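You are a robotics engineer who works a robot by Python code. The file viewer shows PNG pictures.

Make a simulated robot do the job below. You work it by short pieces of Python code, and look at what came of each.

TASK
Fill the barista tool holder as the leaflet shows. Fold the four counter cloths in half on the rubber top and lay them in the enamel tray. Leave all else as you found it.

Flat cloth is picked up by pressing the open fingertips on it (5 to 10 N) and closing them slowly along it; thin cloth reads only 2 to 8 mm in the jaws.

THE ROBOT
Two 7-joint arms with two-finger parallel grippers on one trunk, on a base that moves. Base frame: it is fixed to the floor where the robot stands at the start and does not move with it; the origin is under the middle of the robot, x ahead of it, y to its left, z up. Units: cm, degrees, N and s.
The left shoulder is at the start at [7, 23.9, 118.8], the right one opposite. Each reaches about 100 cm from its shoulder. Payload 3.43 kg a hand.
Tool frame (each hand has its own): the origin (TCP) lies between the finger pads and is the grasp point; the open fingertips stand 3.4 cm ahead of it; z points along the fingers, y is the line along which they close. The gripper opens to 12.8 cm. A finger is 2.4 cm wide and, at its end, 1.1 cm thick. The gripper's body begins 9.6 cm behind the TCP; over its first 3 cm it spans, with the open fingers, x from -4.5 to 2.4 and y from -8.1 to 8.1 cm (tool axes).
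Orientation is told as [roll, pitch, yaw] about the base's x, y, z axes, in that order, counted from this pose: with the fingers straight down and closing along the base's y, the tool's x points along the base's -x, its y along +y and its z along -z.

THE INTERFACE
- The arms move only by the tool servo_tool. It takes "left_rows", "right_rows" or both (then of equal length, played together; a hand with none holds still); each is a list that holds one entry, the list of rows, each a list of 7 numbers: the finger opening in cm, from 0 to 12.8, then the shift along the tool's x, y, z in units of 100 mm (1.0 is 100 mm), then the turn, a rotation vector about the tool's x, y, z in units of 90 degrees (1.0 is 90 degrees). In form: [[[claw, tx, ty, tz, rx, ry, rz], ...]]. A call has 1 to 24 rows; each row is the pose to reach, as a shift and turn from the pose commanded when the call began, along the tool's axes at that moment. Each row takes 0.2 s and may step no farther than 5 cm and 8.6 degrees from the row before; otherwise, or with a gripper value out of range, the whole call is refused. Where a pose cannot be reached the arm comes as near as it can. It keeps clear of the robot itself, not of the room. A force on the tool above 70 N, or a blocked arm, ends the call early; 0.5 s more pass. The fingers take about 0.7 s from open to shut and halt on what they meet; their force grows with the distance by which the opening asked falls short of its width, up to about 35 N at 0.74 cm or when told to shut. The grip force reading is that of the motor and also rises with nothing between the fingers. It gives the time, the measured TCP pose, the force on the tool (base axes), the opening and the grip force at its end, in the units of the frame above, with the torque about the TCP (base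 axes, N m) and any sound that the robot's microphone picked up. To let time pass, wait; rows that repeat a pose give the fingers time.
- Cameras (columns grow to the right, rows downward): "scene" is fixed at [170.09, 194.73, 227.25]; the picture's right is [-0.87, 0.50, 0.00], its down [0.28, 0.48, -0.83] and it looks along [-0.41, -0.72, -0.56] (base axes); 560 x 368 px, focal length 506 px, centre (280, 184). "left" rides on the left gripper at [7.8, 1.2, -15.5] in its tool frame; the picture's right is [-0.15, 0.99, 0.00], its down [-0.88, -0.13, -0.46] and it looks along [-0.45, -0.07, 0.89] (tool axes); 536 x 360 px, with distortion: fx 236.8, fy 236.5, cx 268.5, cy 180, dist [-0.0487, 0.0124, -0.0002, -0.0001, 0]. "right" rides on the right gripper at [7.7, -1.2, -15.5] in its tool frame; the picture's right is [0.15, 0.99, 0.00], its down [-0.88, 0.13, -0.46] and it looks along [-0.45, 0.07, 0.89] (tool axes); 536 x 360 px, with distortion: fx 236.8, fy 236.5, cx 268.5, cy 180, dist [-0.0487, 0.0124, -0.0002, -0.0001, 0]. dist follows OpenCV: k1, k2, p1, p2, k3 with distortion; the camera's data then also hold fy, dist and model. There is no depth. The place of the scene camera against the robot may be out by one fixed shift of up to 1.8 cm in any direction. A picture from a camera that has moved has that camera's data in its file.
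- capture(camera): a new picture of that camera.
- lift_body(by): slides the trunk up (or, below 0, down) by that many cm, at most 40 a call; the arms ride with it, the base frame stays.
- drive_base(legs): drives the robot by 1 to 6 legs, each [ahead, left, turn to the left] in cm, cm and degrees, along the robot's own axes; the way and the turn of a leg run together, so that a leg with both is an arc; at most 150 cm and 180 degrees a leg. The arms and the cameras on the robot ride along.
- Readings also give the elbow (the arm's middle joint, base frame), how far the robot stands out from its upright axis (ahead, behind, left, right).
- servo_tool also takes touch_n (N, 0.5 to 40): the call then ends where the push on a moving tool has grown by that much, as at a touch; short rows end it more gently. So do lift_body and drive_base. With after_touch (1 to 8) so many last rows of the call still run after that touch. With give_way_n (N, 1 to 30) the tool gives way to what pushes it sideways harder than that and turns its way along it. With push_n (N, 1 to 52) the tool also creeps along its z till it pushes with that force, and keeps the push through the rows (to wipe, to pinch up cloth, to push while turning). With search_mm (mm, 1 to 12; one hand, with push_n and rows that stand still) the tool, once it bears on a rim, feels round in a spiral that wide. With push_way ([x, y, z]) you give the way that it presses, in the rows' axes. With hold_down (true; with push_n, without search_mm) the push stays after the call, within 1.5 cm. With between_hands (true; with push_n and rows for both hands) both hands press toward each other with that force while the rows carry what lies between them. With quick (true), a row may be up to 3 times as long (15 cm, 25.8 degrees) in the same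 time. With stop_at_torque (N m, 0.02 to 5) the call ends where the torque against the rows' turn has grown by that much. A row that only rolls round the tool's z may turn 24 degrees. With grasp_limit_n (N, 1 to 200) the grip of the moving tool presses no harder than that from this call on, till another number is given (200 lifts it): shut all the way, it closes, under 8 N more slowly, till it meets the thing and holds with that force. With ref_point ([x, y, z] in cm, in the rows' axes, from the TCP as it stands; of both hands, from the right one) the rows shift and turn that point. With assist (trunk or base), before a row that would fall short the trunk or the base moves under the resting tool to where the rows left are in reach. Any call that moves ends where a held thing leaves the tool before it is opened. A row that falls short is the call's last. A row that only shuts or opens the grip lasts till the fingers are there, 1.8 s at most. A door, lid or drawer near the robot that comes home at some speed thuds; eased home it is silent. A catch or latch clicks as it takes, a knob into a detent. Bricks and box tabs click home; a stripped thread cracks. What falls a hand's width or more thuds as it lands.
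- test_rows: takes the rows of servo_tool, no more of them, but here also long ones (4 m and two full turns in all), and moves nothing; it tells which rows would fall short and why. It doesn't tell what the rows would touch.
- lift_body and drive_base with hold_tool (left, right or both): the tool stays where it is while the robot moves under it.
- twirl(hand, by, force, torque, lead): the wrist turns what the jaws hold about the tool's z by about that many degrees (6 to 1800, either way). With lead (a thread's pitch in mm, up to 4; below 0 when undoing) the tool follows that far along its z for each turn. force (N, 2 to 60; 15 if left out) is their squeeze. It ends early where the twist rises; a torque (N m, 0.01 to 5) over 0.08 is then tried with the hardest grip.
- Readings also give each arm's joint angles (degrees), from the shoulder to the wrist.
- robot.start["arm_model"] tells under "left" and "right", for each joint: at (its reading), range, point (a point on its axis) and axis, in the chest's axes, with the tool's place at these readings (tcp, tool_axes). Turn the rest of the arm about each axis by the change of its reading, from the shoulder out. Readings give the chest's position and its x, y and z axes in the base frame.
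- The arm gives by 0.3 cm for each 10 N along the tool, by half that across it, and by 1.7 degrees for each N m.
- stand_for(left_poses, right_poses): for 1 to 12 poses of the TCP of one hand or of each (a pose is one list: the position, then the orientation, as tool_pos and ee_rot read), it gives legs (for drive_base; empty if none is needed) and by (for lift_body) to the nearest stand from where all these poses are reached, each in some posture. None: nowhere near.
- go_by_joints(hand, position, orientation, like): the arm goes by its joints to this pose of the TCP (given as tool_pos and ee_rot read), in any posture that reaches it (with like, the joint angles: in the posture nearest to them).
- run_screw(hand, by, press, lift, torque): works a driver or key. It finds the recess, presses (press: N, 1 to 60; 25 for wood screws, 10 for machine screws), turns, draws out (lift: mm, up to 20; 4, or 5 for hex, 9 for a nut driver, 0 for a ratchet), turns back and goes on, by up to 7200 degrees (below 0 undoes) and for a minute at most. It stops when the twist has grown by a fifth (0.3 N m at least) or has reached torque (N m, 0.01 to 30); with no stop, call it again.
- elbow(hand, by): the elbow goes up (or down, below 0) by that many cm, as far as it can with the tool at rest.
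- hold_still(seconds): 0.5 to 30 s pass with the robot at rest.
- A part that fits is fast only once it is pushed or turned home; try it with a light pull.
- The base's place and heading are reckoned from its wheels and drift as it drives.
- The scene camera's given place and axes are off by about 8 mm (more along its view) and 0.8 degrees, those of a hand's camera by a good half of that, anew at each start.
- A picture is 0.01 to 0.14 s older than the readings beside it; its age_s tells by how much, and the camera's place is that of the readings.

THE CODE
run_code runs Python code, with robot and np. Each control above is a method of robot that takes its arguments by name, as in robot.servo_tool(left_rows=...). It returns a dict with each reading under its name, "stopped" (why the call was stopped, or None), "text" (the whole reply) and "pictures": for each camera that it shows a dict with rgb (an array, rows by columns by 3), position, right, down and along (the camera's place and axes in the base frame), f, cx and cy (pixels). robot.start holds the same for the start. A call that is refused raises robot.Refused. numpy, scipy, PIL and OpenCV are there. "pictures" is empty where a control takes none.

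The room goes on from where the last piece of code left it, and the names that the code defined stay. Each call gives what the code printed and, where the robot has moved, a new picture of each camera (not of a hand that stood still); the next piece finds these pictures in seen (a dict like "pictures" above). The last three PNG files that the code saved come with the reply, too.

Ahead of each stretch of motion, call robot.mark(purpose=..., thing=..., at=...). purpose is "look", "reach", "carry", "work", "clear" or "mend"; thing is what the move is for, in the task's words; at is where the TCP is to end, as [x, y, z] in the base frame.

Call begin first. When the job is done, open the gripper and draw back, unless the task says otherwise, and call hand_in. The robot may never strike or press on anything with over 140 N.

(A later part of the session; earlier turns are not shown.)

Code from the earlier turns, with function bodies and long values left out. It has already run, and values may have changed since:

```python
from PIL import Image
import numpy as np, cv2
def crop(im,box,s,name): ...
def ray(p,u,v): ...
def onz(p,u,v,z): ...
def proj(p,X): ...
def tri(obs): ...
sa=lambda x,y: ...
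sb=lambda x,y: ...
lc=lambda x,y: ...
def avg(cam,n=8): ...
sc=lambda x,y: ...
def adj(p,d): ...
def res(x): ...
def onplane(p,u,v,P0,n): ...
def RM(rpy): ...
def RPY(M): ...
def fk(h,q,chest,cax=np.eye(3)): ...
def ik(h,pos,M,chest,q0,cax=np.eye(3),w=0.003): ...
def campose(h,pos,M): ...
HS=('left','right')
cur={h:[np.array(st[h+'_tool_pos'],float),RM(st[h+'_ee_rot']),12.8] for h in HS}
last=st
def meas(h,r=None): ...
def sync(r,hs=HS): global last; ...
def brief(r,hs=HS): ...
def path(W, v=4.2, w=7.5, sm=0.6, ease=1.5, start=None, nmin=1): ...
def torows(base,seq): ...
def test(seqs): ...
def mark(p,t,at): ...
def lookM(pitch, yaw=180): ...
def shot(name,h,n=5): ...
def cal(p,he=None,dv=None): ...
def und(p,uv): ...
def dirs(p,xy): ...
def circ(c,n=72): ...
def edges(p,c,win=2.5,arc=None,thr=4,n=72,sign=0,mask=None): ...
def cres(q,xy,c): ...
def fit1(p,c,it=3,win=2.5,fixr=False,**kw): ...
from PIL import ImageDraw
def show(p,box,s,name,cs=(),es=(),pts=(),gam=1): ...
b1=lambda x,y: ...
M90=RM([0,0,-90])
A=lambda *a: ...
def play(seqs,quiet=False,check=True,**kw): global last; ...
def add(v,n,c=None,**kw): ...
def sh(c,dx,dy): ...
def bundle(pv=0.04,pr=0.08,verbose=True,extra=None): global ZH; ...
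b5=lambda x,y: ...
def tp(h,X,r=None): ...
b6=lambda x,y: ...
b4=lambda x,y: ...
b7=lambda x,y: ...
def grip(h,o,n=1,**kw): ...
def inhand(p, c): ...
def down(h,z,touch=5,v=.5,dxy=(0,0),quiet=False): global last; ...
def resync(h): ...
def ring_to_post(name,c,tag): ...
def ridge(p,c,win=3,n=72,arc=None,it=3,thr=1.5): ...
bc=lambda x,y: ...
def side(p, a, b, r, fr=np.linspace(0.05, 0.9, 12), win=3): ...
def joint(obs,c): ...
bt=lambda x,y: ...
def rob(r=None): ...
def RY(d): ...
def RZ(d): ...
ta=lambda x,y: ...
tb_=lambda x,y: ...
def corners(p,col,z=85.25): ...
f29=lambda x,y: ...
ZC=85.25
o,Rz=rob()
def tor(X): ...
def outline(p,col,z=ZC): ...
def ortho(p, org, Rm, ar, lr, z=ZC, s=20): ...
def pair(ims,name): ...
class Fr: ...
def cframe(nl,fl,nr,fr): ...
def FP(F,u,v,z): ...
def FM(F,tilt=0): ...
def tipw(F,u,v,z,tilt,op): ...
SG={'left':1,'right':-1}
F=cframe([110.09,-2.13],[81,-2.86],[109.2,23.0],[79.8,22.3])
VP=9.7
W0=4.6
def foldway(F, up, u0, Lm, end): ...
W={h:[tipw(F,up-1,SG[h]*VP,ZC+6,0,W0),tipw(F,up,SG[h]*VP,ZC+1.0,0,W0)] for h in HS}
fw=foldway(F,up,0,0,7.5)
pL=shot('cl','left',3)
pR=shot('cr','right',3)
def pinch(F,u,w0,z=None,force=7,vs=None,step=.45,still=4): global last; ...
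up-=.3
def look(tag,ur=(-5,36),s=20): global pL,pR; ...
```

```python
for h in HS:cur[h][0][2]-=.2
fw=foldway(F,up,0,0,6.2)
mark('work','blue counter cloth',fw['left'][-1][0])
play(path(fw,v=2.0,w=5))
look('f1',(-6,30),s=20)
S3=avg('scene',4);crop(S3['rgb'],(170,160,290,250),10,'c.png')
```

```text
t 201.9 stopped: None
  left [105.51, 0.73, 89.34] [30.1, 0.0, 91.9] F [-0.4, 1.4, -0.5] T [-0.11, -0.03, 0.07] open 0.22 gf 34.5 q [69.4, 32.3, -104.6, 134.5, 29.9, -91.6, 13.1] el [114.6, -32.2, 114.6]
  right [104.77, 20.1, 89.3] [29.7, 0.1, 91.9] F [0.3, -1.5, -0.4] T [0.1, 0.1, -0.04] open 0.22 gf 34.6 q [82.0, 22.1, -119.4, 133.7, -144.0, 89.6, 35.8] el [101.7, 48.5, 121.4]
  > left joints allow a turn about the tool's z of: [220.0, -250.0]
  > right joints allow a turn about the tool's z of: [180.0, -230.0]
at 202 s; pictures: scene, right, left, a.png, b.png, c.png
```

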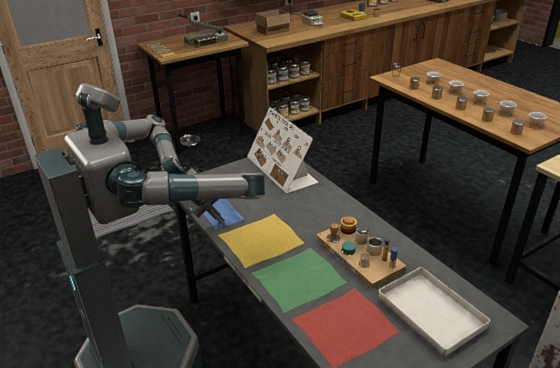

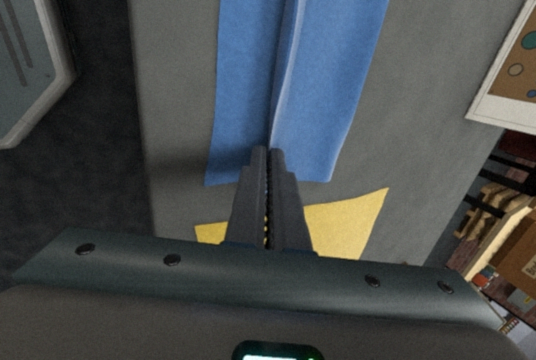

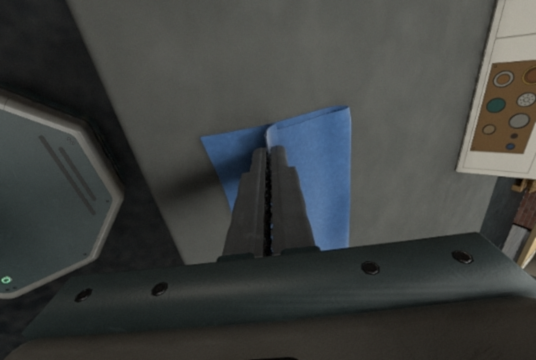

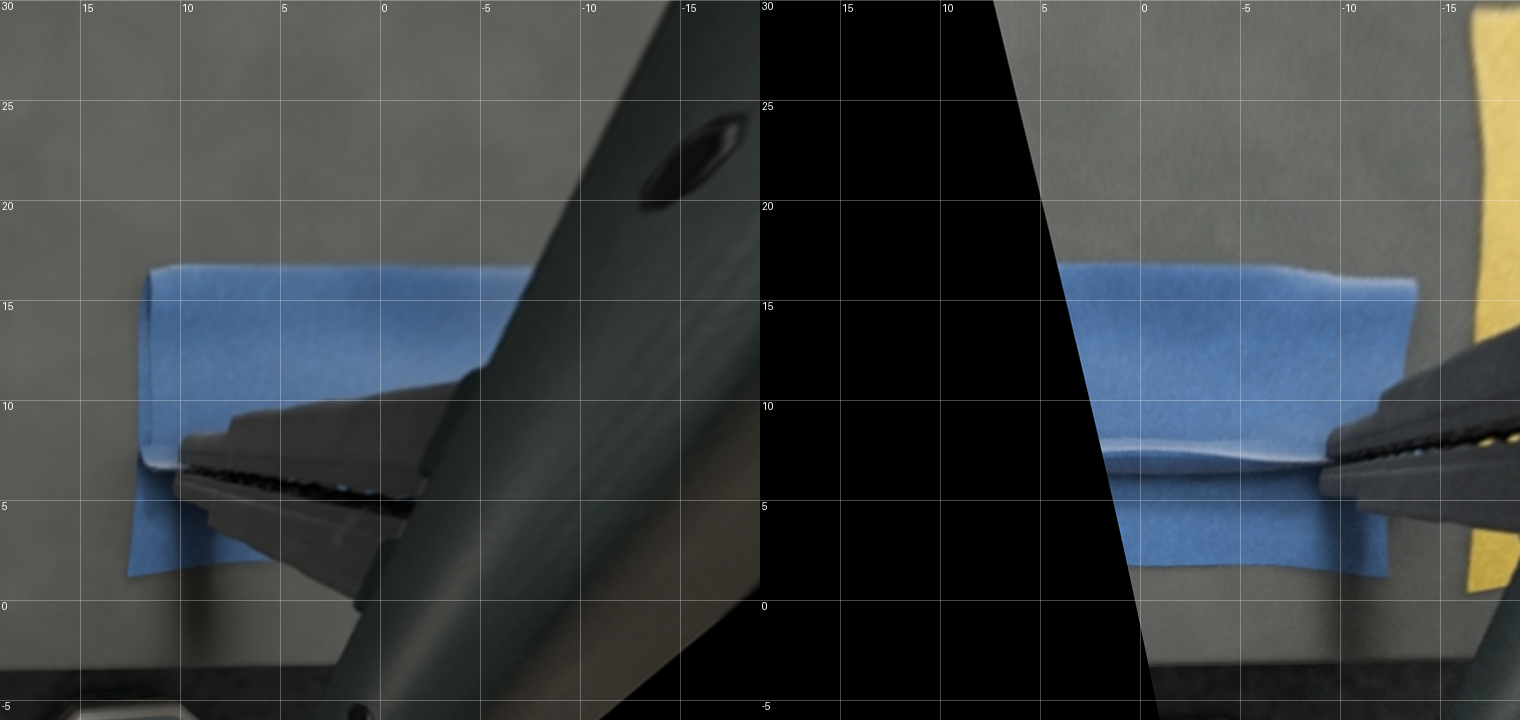

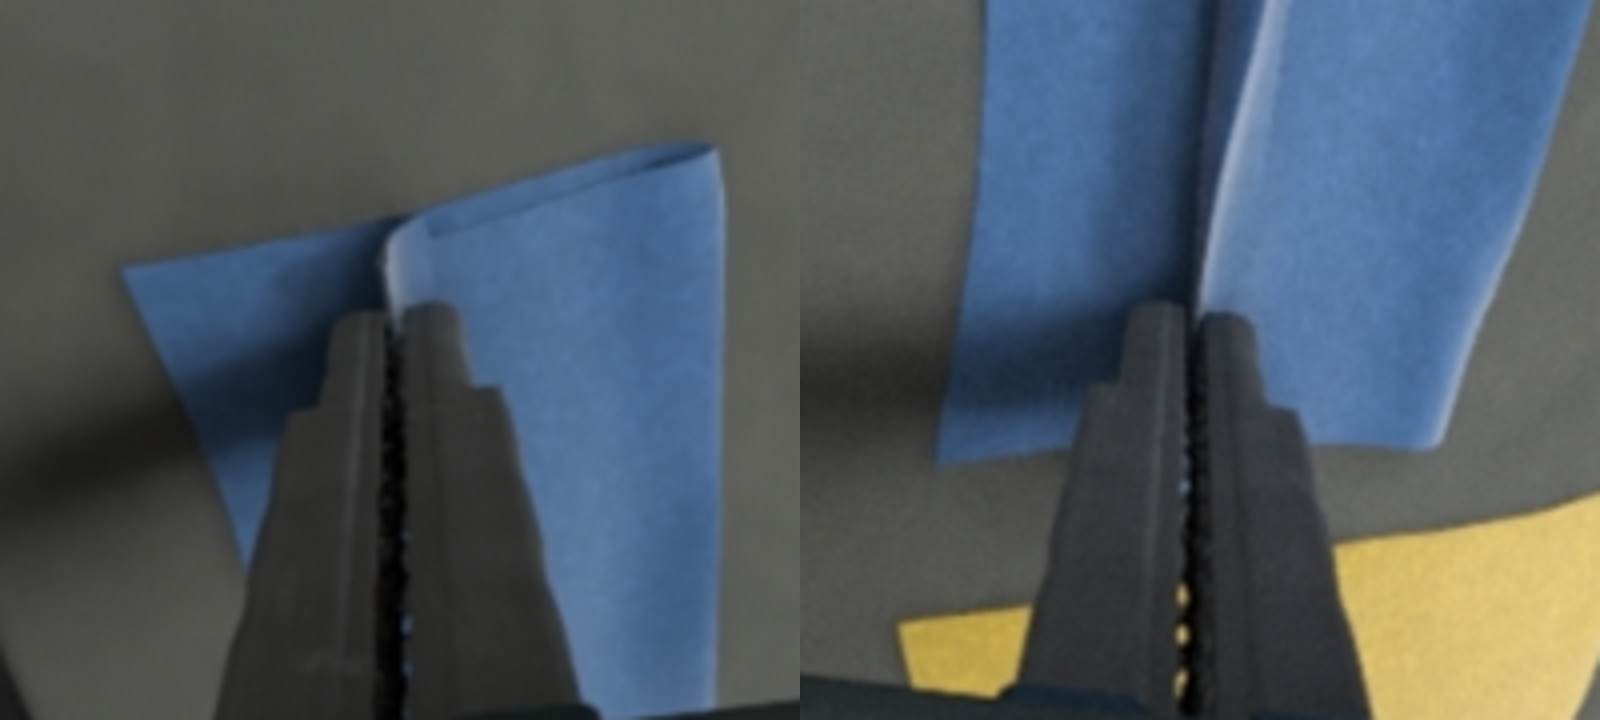

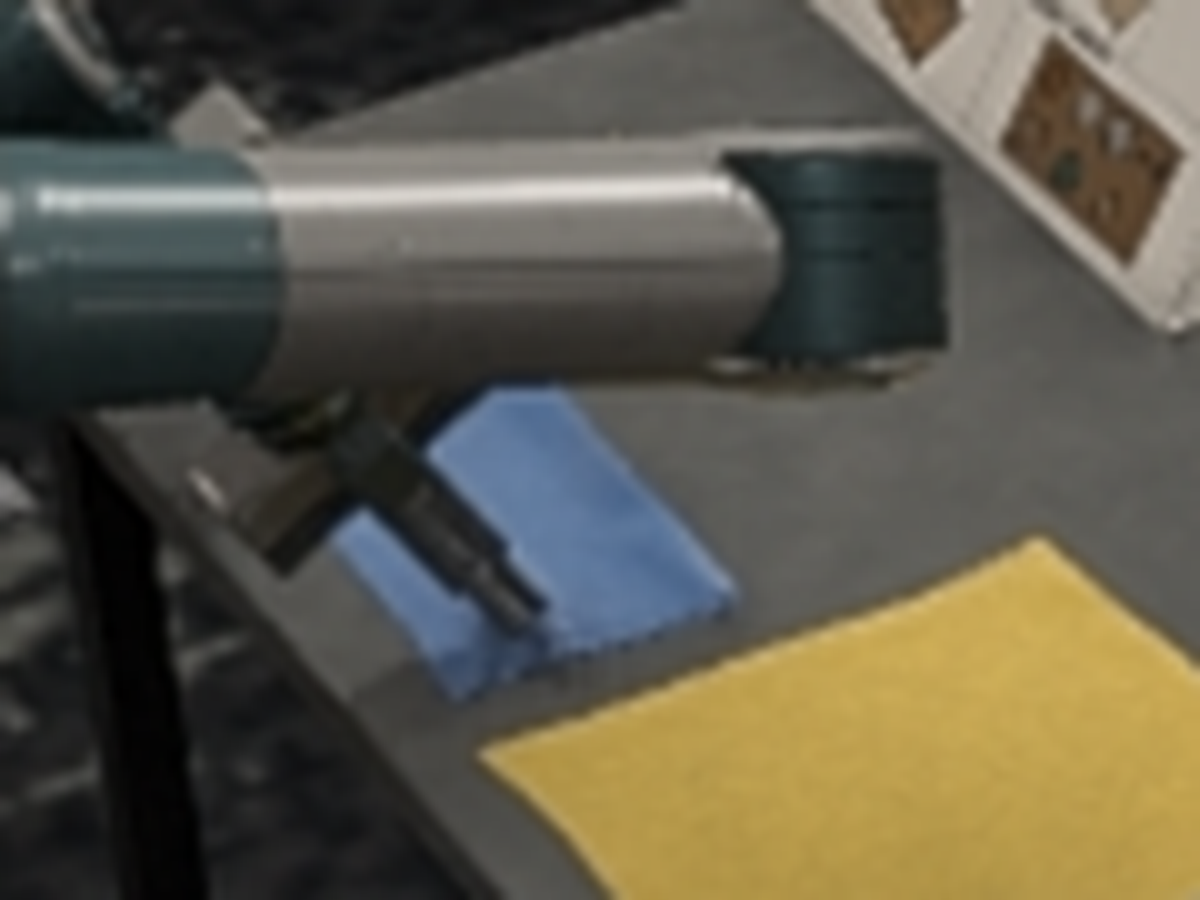

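```python
W={h:[tipw(F,5.9,SG[h]*VP,ZC+1.6,30,1.6),tipw(F,4.6,SG[h]*VP,ZC+2.6,30,3.0),tipw(F,3.0,SG[h]*VP,ZC+6.5,25,4.0)] for h in HS}
mark('clear','blue counter cloth',W['left'][-1][0])
play(path(W,v=[.35,1.0,2.0],ease=1))
look('r1',(-6,30),s=20)
```

```text
t 203.9 stopped: None
  left [108.44, 0.85, 94.68] [25.1, 0.2, 91.8] F [-0.1, 0.0, -1.1] T [-0.03, 0.1, 0.0] open 4.03 gf 0.0 q [74.6, 31.9, -99.8, 141.1, 43.5, -96.4, 15.4] el [113.2, -32.0, 118.0]
  right [107.75, 20.23, 94.68] [25.2, 0.2, 92.0] F [0.3, -0.3, -0.8] T [0.07, 0.17, -0.04] open 4.03 gf 0.1 q [86.4, 22.5, -113.2, 140.4, -132.2, 92.1, 36.7] el [101.2, 48.7, 124.8]
  > left joints allow a turn about the tool's z of: [220.0, -180.0]
  > right joints allow a turn about the tool's z of: [160.0, -240.0]
at 204 s; pictures: scene, right, left, a.png, b.png
```

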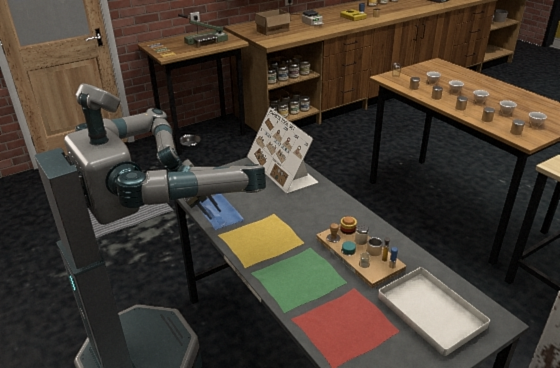

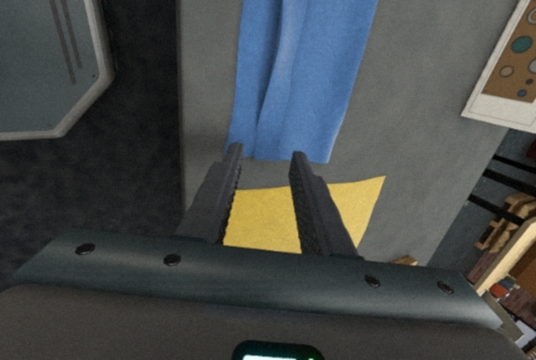

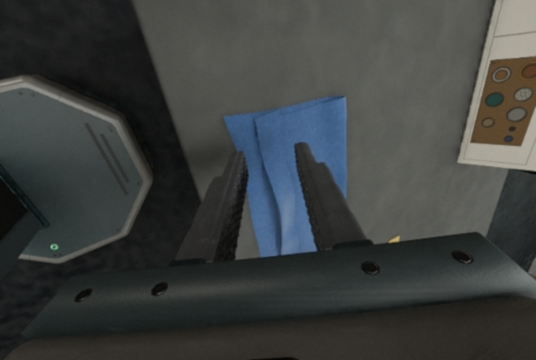

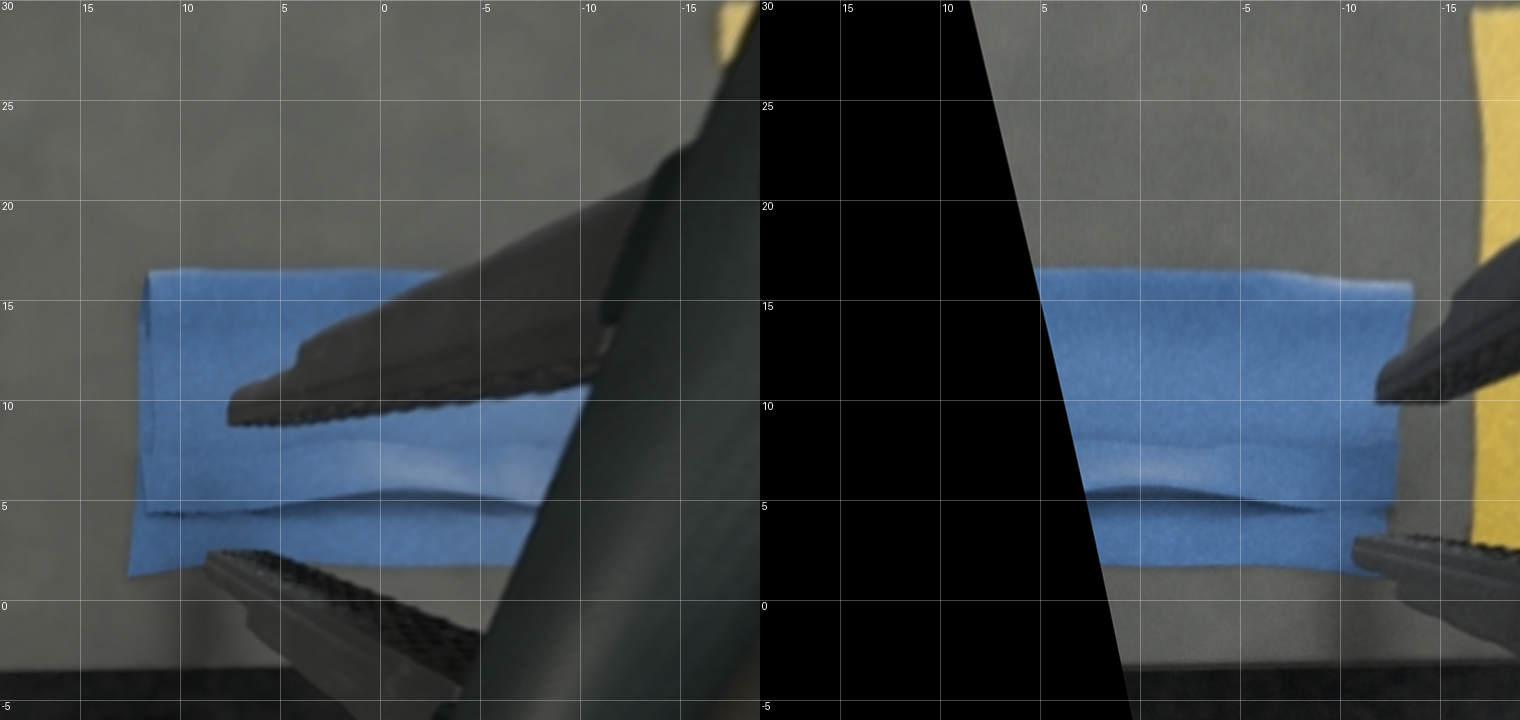

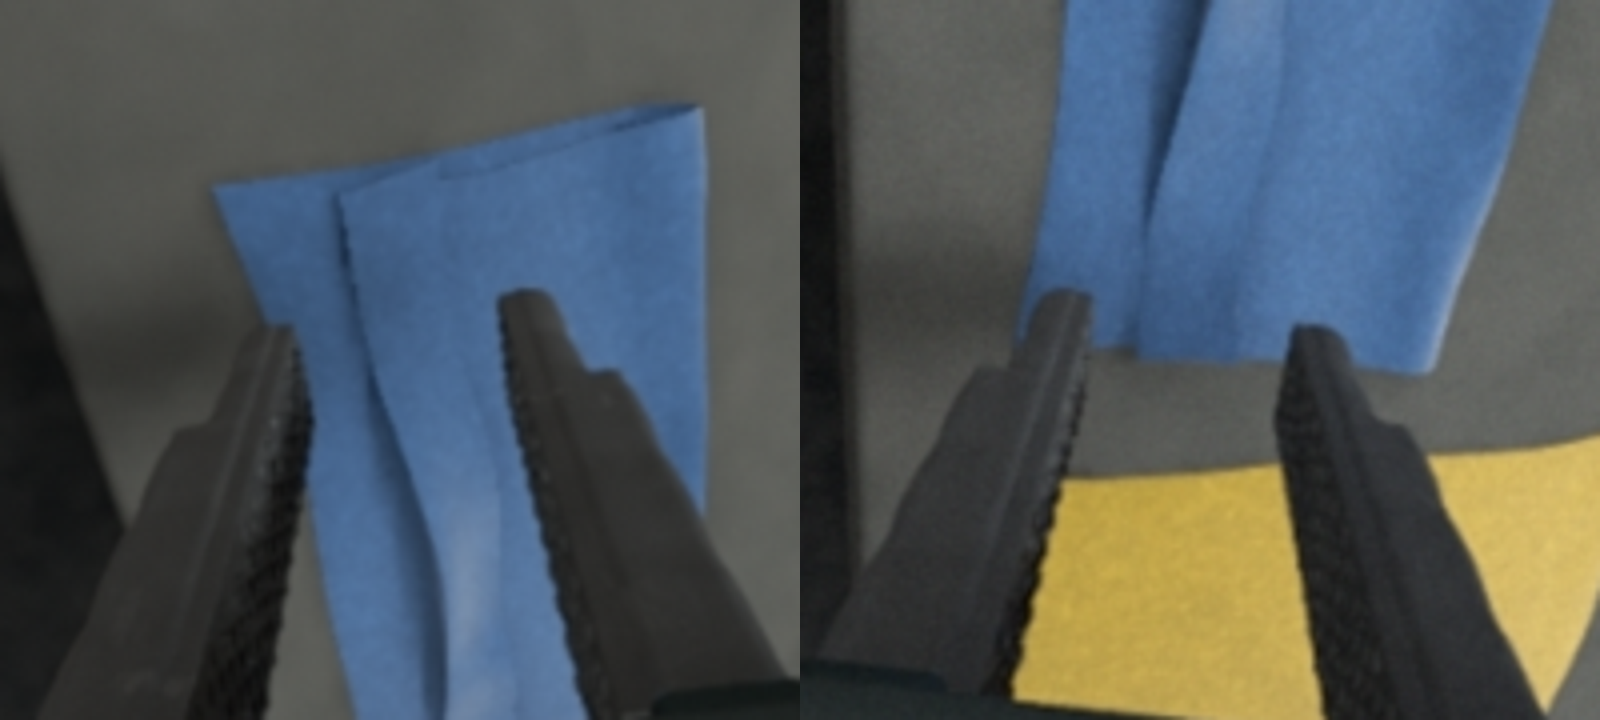

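```python
def free():
    for h in HS:resync(h)
free()
def stroke(F,u0,d,v=8.7,tilt=25,force=3,step=.6):
    global last
    W={h:[tipw(F,u0,SG[h]*v,ZC+2.5,tilt,0),tipw(F,u0,SG[h]*v,ZC+.75,tilt,0)] for h in HS}
    play(path(W,v=1.5,ease=1),quiet=True)
    n=int(np.ceil(d/step));rows={}
    for h in HS:
        p,M,_=cur[h];seq=[(p,M,0)]*5+[(p-F.R[:,0]*d*(i+1)/n,M,0) for i in range(n)];rows[h+'_rows']=[torows(cur[h],seq)];cur[h]=list(seq[-1])
    pw=list(map(float,cur['left'][1].T@A(0,0,-1)))
    r=robot.servo_tool(**rows,push_n=force,push_way=pw);last=r
    for h in HS:cur[h][0]=cur[h][0].copy();cur[h][0][2]=r[h+'_tool_pos'][2]-.1
    brief(r)
mark('work','blue counter cloth',tipw(F,3,VP,ZC,25,0)[0])
stroke(F,7.5,4.6)
look('s1',(-6,30),s=20)
```

```text
t 208.9 stopped: None
  left [108.41, 1.71, 88.86] [25.4, 0.0, 91.9] F [-2.1, 0.4, 4.0] T [-0.15, 0.13, 0.05] open 0.0 gf 24.8 q [68.0, 31.0, -103.2, 136.1, 34.5, -93.9, 14.1] el [114.4, -31.2, 113.5]
  right [107.85, 19.06, 88.85] [25.0, -0.1, 91.8] F [-0.5, 0.8, 2.3] T [-0.05, 0.23, 0.04] open 0.0 gf 25.3 q [79.8, 20.5, -116.6, 134.7, -139.4, 91.0, 36.1] el [101.7, 47.3, 119.9]
  > left joints allow a turn about the tool's z of: [220.0, -200.0]
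  > right joints allow a turn about the tool's z of: [170.0, -240.0]
at 209 s; pictures: scene, right, left, a.png, b.png
```

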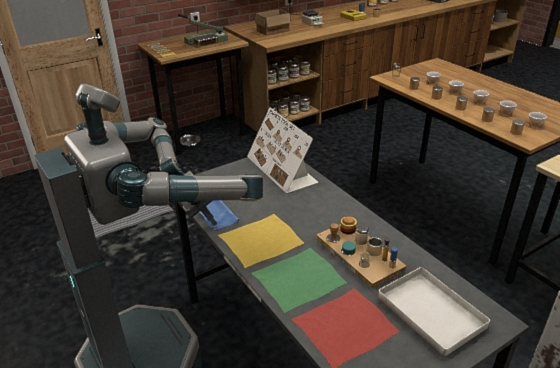

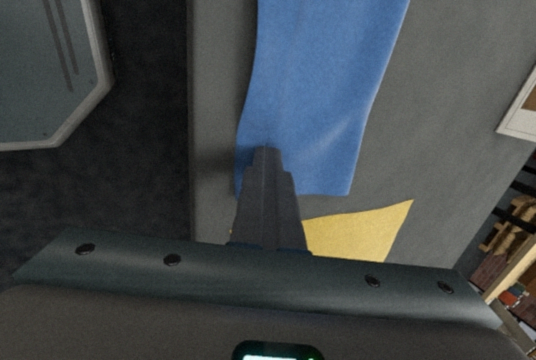

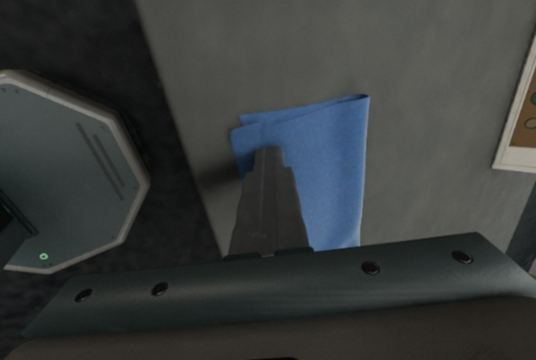

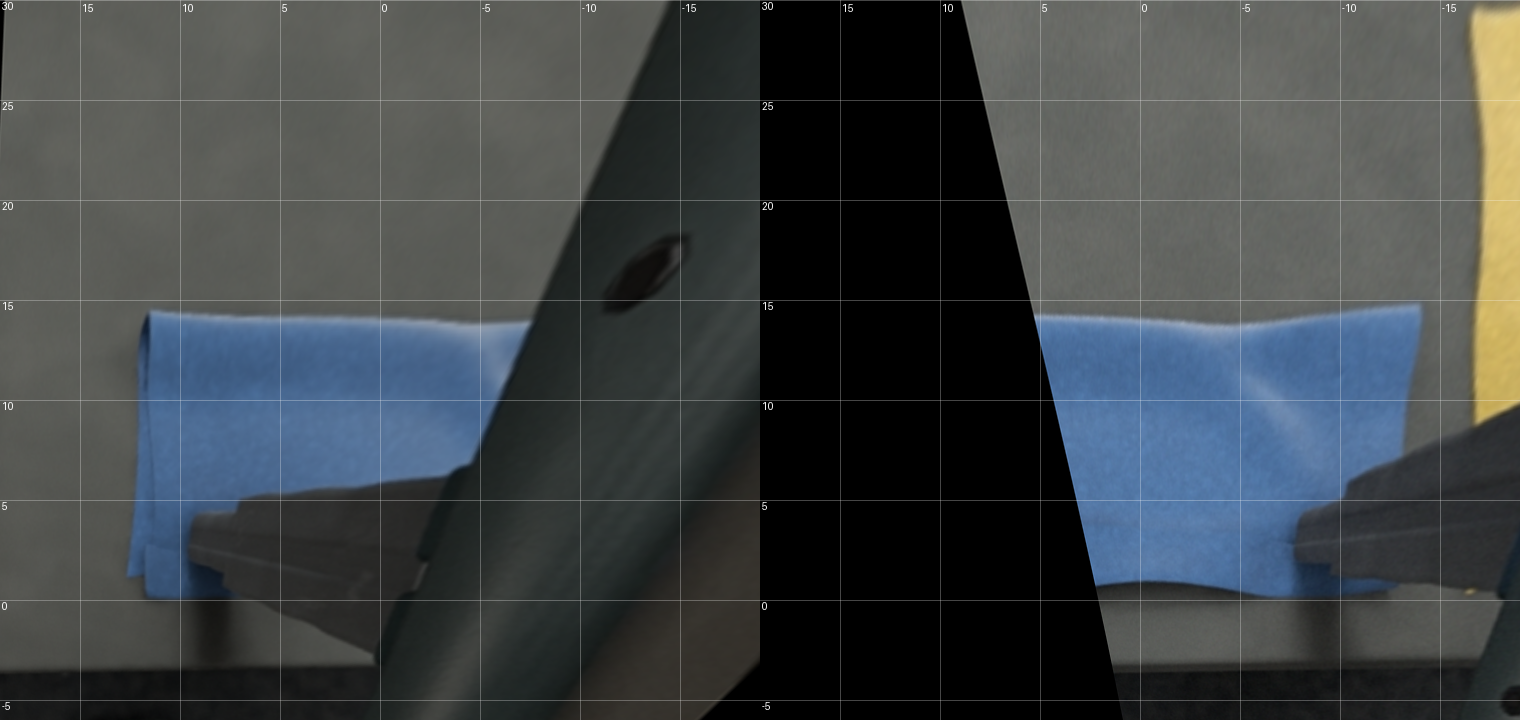

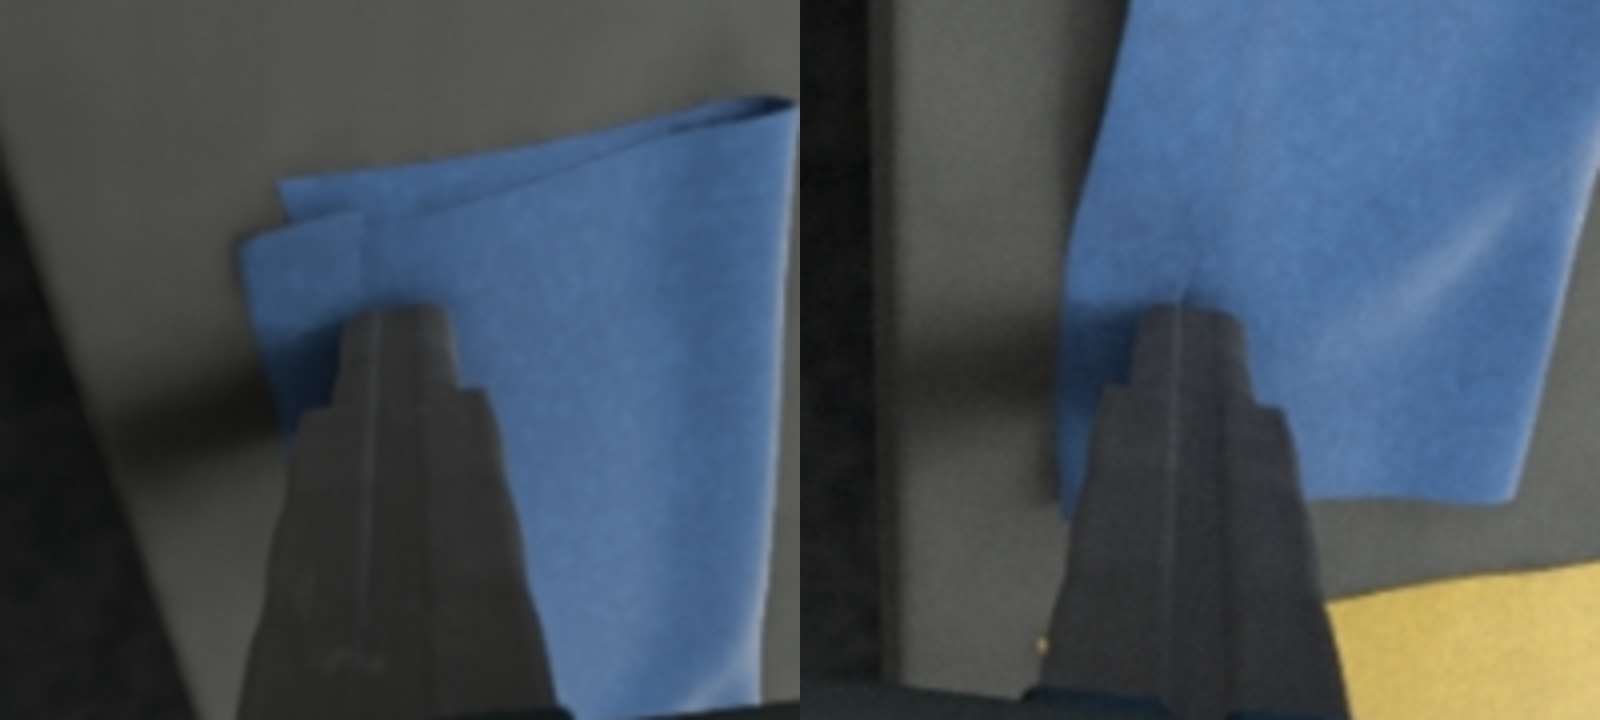

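```python
W0=4.0;u2=11.6
W={h:[tipw(F,3.0,SG[h]*8.7,ZC+3,25,0.0),tipw(F,9.5,SG[h]*VP,ZC+4.5,5,W0),tipw(F,u2,SG[h]*VP,ZC+2.0,0,W0)] for h in HS}
mark('reach','blue counter cloth',W['left'][-1][0])
play(path(W,v=2.5))
free()
look('h2',(-6,30),s=20)
```

```text
t 211.0 stopped: None
  left [98.33, 0.4, 90.63] [-0.3, -0.1, 91.8] F [0.3, 0.1, 0.1] T [-0.04, 0.06, -0.02] open 4.02 gf 0.0 q [75.8, 29.5, -93.0, 106.3, 75.3, -83.9, -15.9] el [111.9, -30.4, 118.8]
  right [97.67, 19.81, 90.66] [-0.3, 0.0, 91.8] F [0.1, 0.5, 0.0] T [-0.09, 0.03, 0.02] open 3.98 gf 0.2 q [86.5, 26.9, -107.8, 108.1, -99.4, 72.6, -3.0] el [102.0, 51.7, 125.1]
  > left joints allow a turn about the tool's z of: [160.0, -200.0]
  > right joints allow a turn about the tool's z of: [180.0, -170.0]
at 211 s; pictures: scene, right, left, a.png, b.png
```

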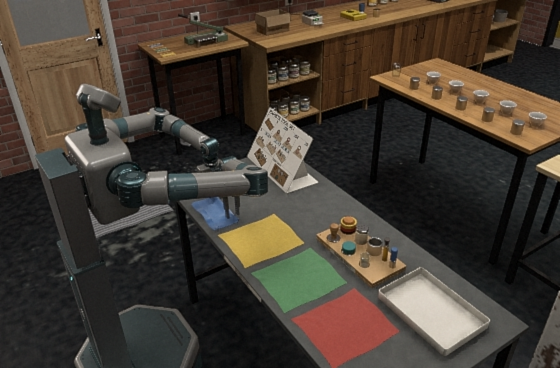

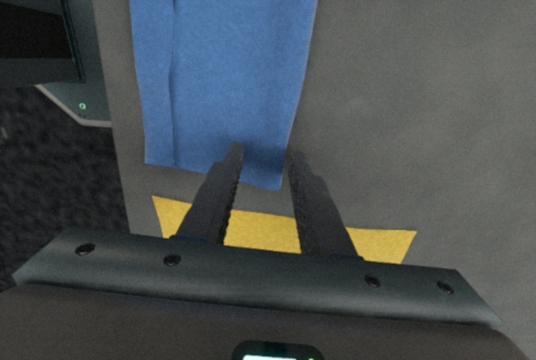

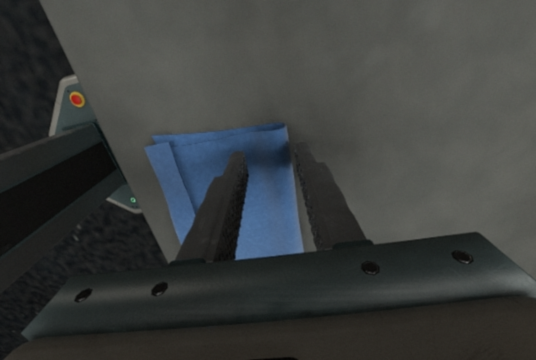

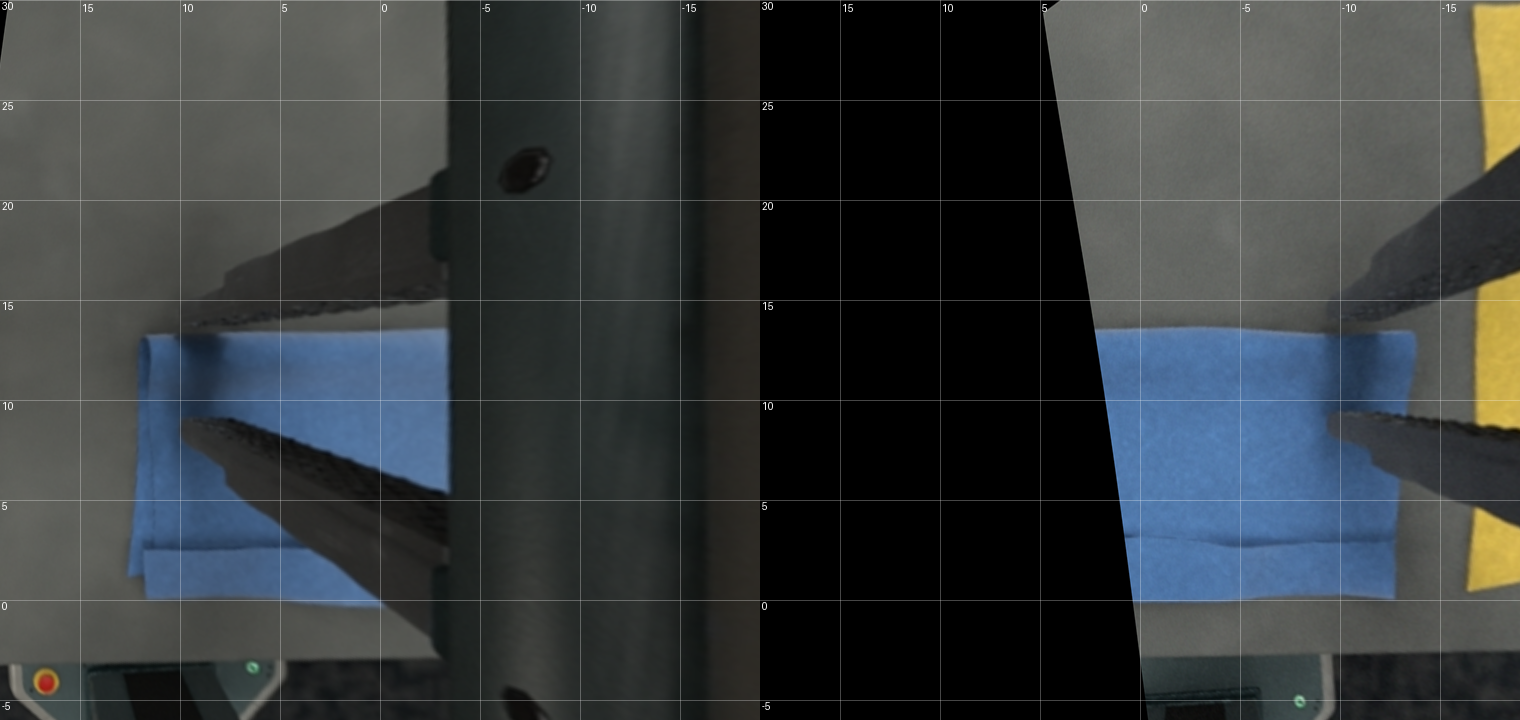

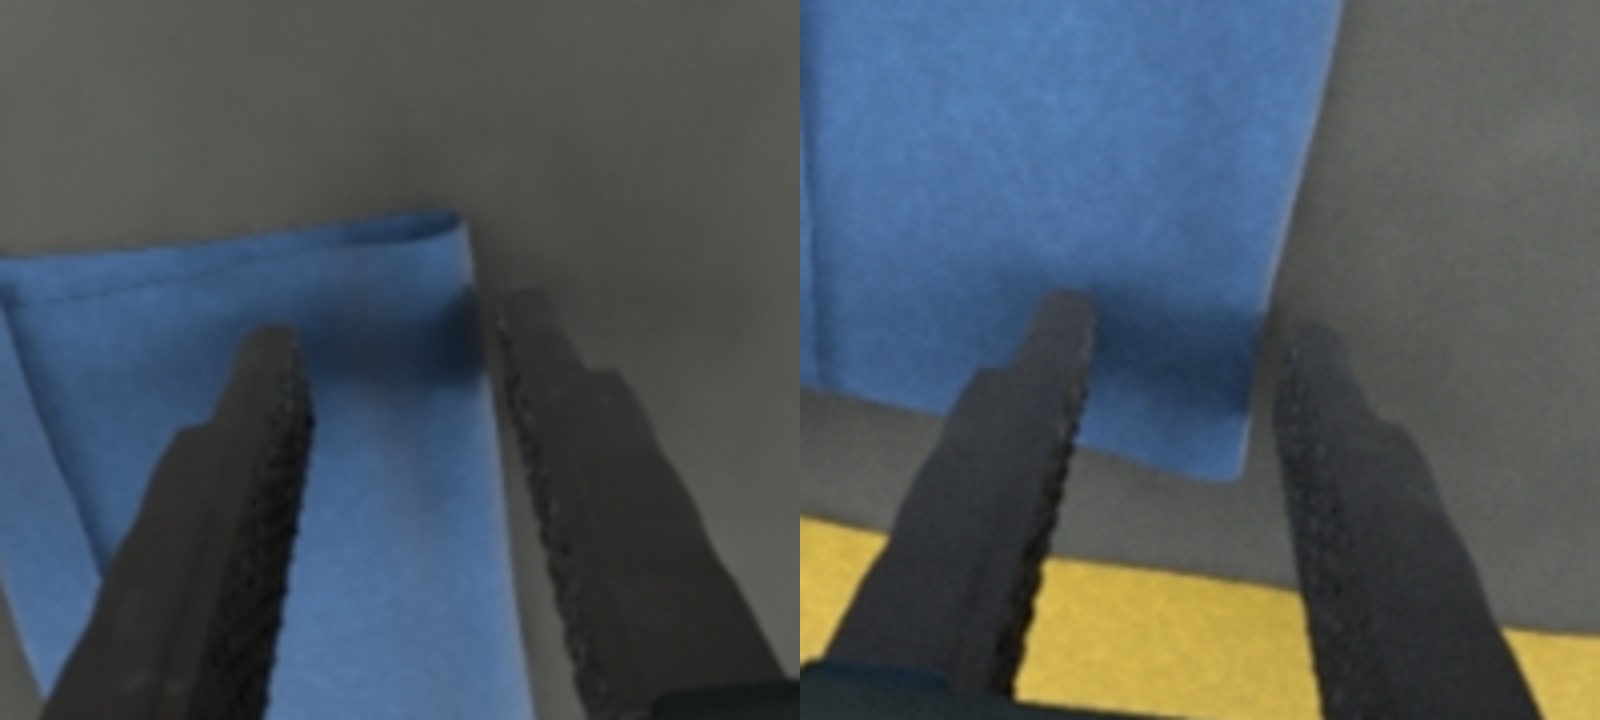

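```python
u2=10.9;W0=3.8
mark('reach','blue counter cloth',tipw(F,u2,VP,ZC,0,0)[0])
r=pinch(F,u2,W0,z=ZC+.35,step=.42)
look('p2',(-6,30),s=20)
```

```text
t 222.5 stopped: None
  left [98.95, 0.38, 88.67] [0.5, -0.1, 91.9] F [-1.6, 0.4, 6.8] T [0.0, 0.15, 0.0] open 0.53 gf 5.4 q [74.5, 29.6, -94.7, 106.6, 72.8, -82.0, -15.0] el [112.2, -30.5, 118.0]
  right [98.52, 19.78, 88.76] [0.0, 0.0, 91.8] F [1.4, -0.1, 7.0] T [0.04, -0.01, 0.02] open 0.85 gf 16.8 q [84.5, 26.6, -108.6, 108.3, -102.0, 71.7, -1.7] el [102.1, 51.6, 123.7]
  > left joints allow a turn about the tool's z of: [160.0, -200.0]
  > right joints allow a turn about the tool's z of: [180.0, -170.0]
at 223 s; pictures: scene, right, left, a.png, b.png
```

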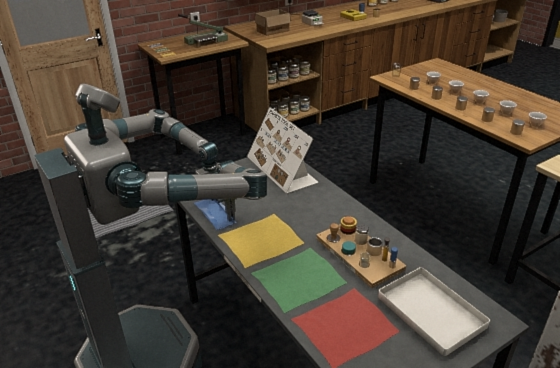

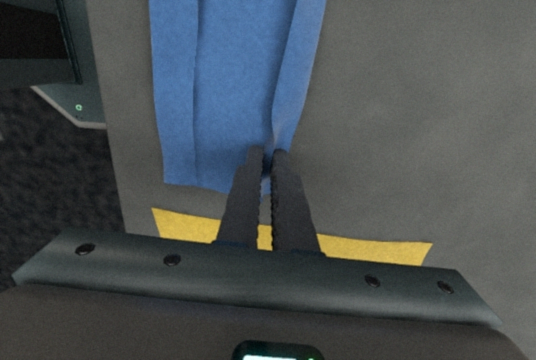

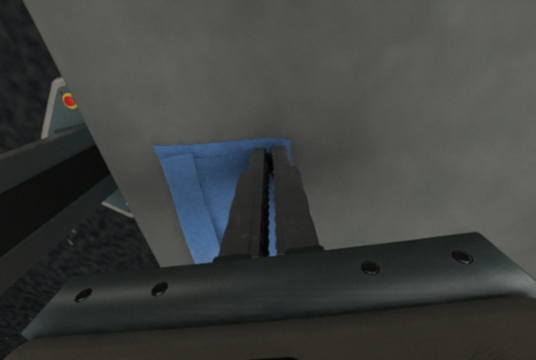

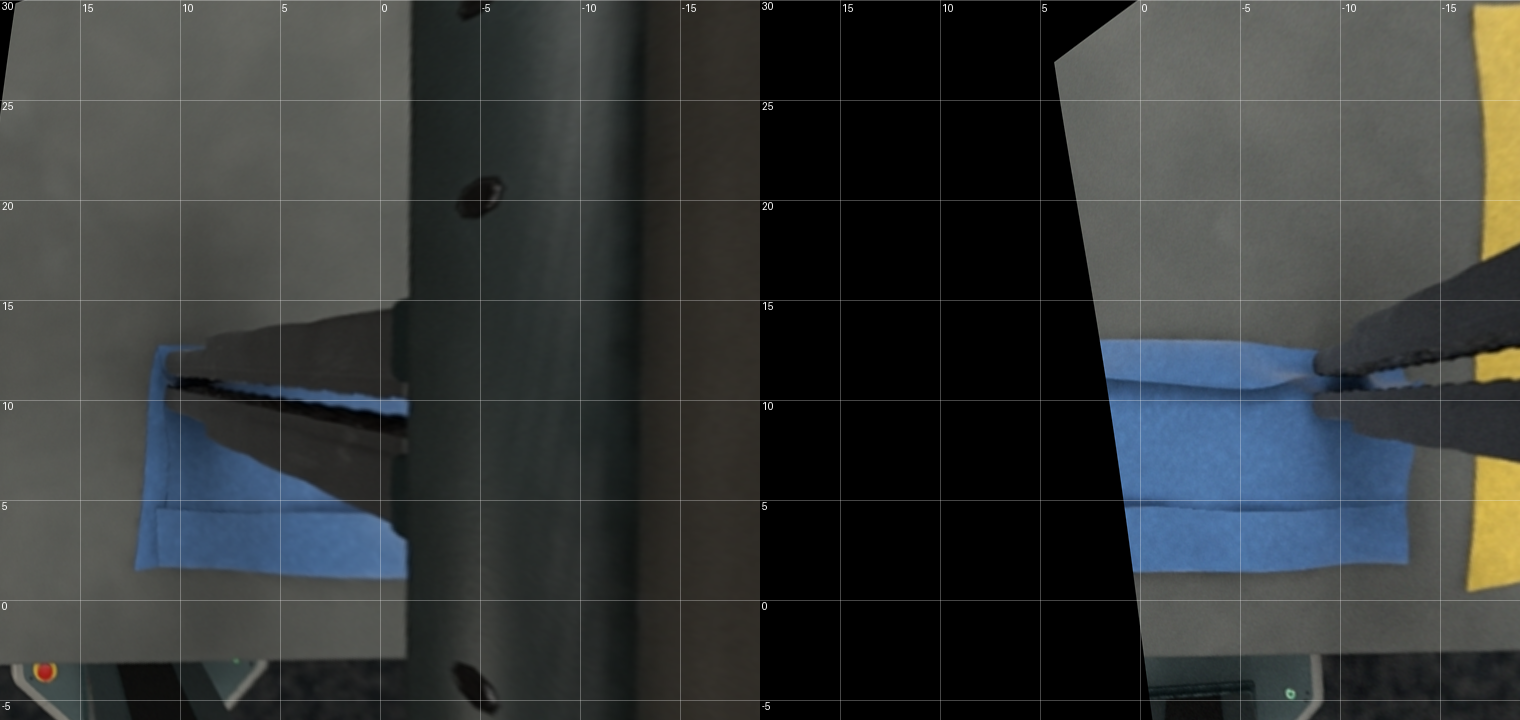

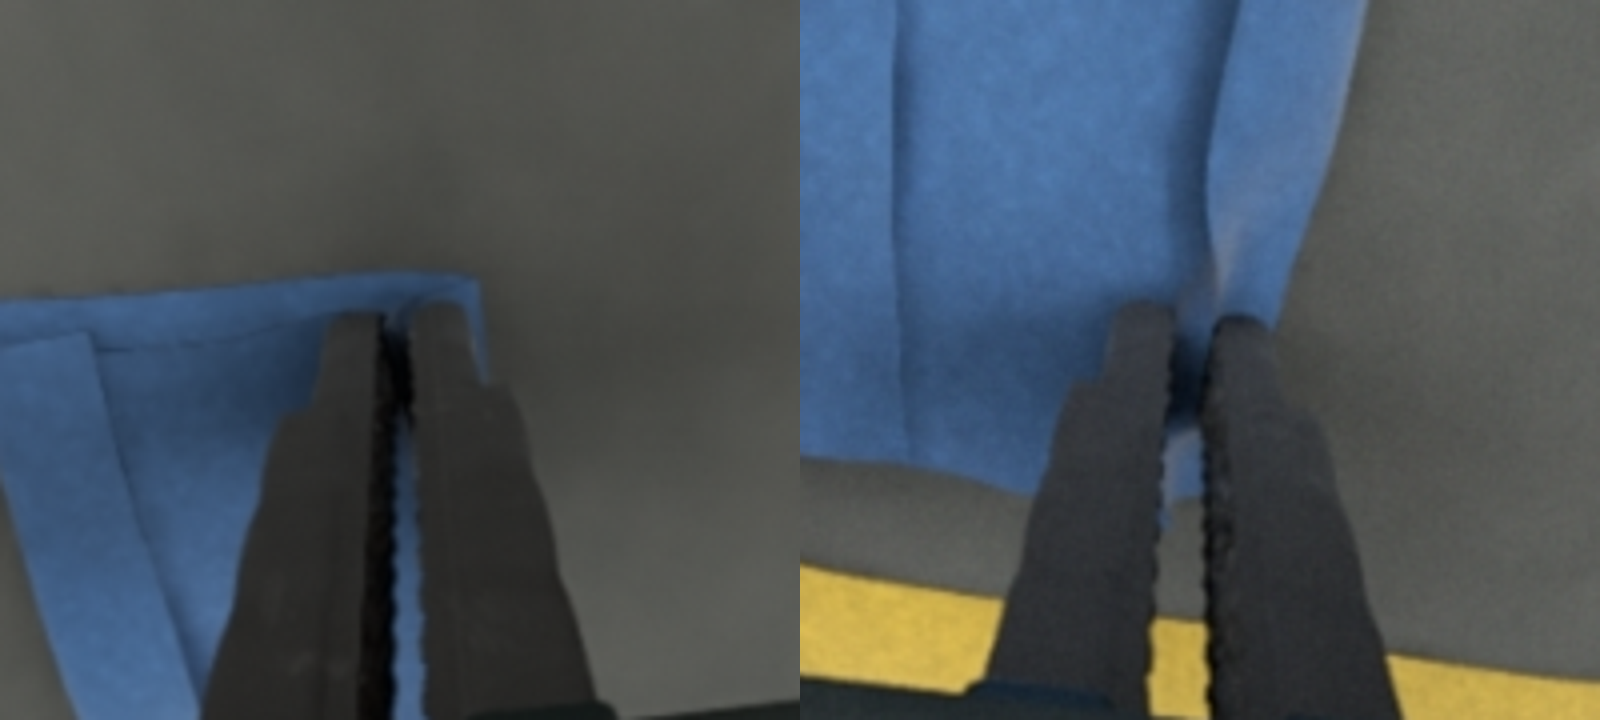

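```python
print(r['text'])
rows=[[0.,0,0,0,0,0,0]]*3
r=robot.servo_tool(left_rows=[rows],right_rows=[rows]);last=r;brief(r)
look('p2',(-6,30),s=20)
```

```text
t: 222.5
left_tool_pos: [98.95, 0.38, 88.67]
left_ee_rot: [0.5, -0.1, 91.9]
left_force: [-1.6, 0.4, 6.8]
left_mean force: [-0.79, 0.15, 6.74]
left_ft_torque: [0.0, 0.15, 0.0]
left_opening: 0.53
left_gripper_force: 5.4
left_joint angles: [74.5, 29.6, -94.7, 106.6, 72.8, -82.0, -15.0]
left_elbow: [112.2, -30.5, 118.0]
right_tool_pos: [98.52, 19.78, 88.76]
right_ee_rot: [0.0, 0.0, 91.8]
right_force: [1.4, -0.1, 7.0]
right_mean force: [1.15, 0.04, 6.61]
right_ft_torque: [0.04, -0.01, 0.02]
right_opening: 0.85
right_gripper_force: 16.8
right_joint angles: [84.5, 26.6, -108.6, 108.3, -102.0, 71.7, -1.7]
right_elbow: [102.1, 51.6, 123.7]
left joints allow a turn about the tool's z of: [160.0, -200.0]
right joints allow a turn about the tool's z of: [180.0, -170.0]
trunk travel left (down, up): [-76.6, 17.4]
robot x, y, heading: [152.16, 15.8, -174.2]
stands out: [61.0, 30.0, 49.0, 48.0]
chest position: [151.81, 15.9, 128.56]
chest axes: [[-0.9952, -0.0979, -0.0033], [0.0979, -0.9952, 0.0], [-0.0033, -0.0004, 1.0]]
t 223.2 stopped: None
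  left [98.95, 0.38, 88.68] [0.5, -0.1, 91.9] F [-1.4, 0.4, 6.1] T [-0.04, 0.15, 0.0] open 0.53 gf 5.5 q [74.5, 29.6, -94.7, 106.6, 72.8, -82.0, -15.0] el [112.2, -30.5, 118.0]
  right [98.51, 19.78, 88.76] [0.0, 0.0, 91.8] F [1.3, -0.3, 6.8] T [0.07, -0.03, 0.01] open 0.85 gf 17.2 q [84.5, 26.6, -108.6, 108.3, -102.0, 71.7, -1.7] el [102.1, 51.6, 123.7]
  > left joints allow a turn about the tool's z of: [160.0, -200.0]
  > right joints allow a turn about the tool's z of: [180.0, -170.0]
at 223 s; pictures: scene, a.png, b.png
```

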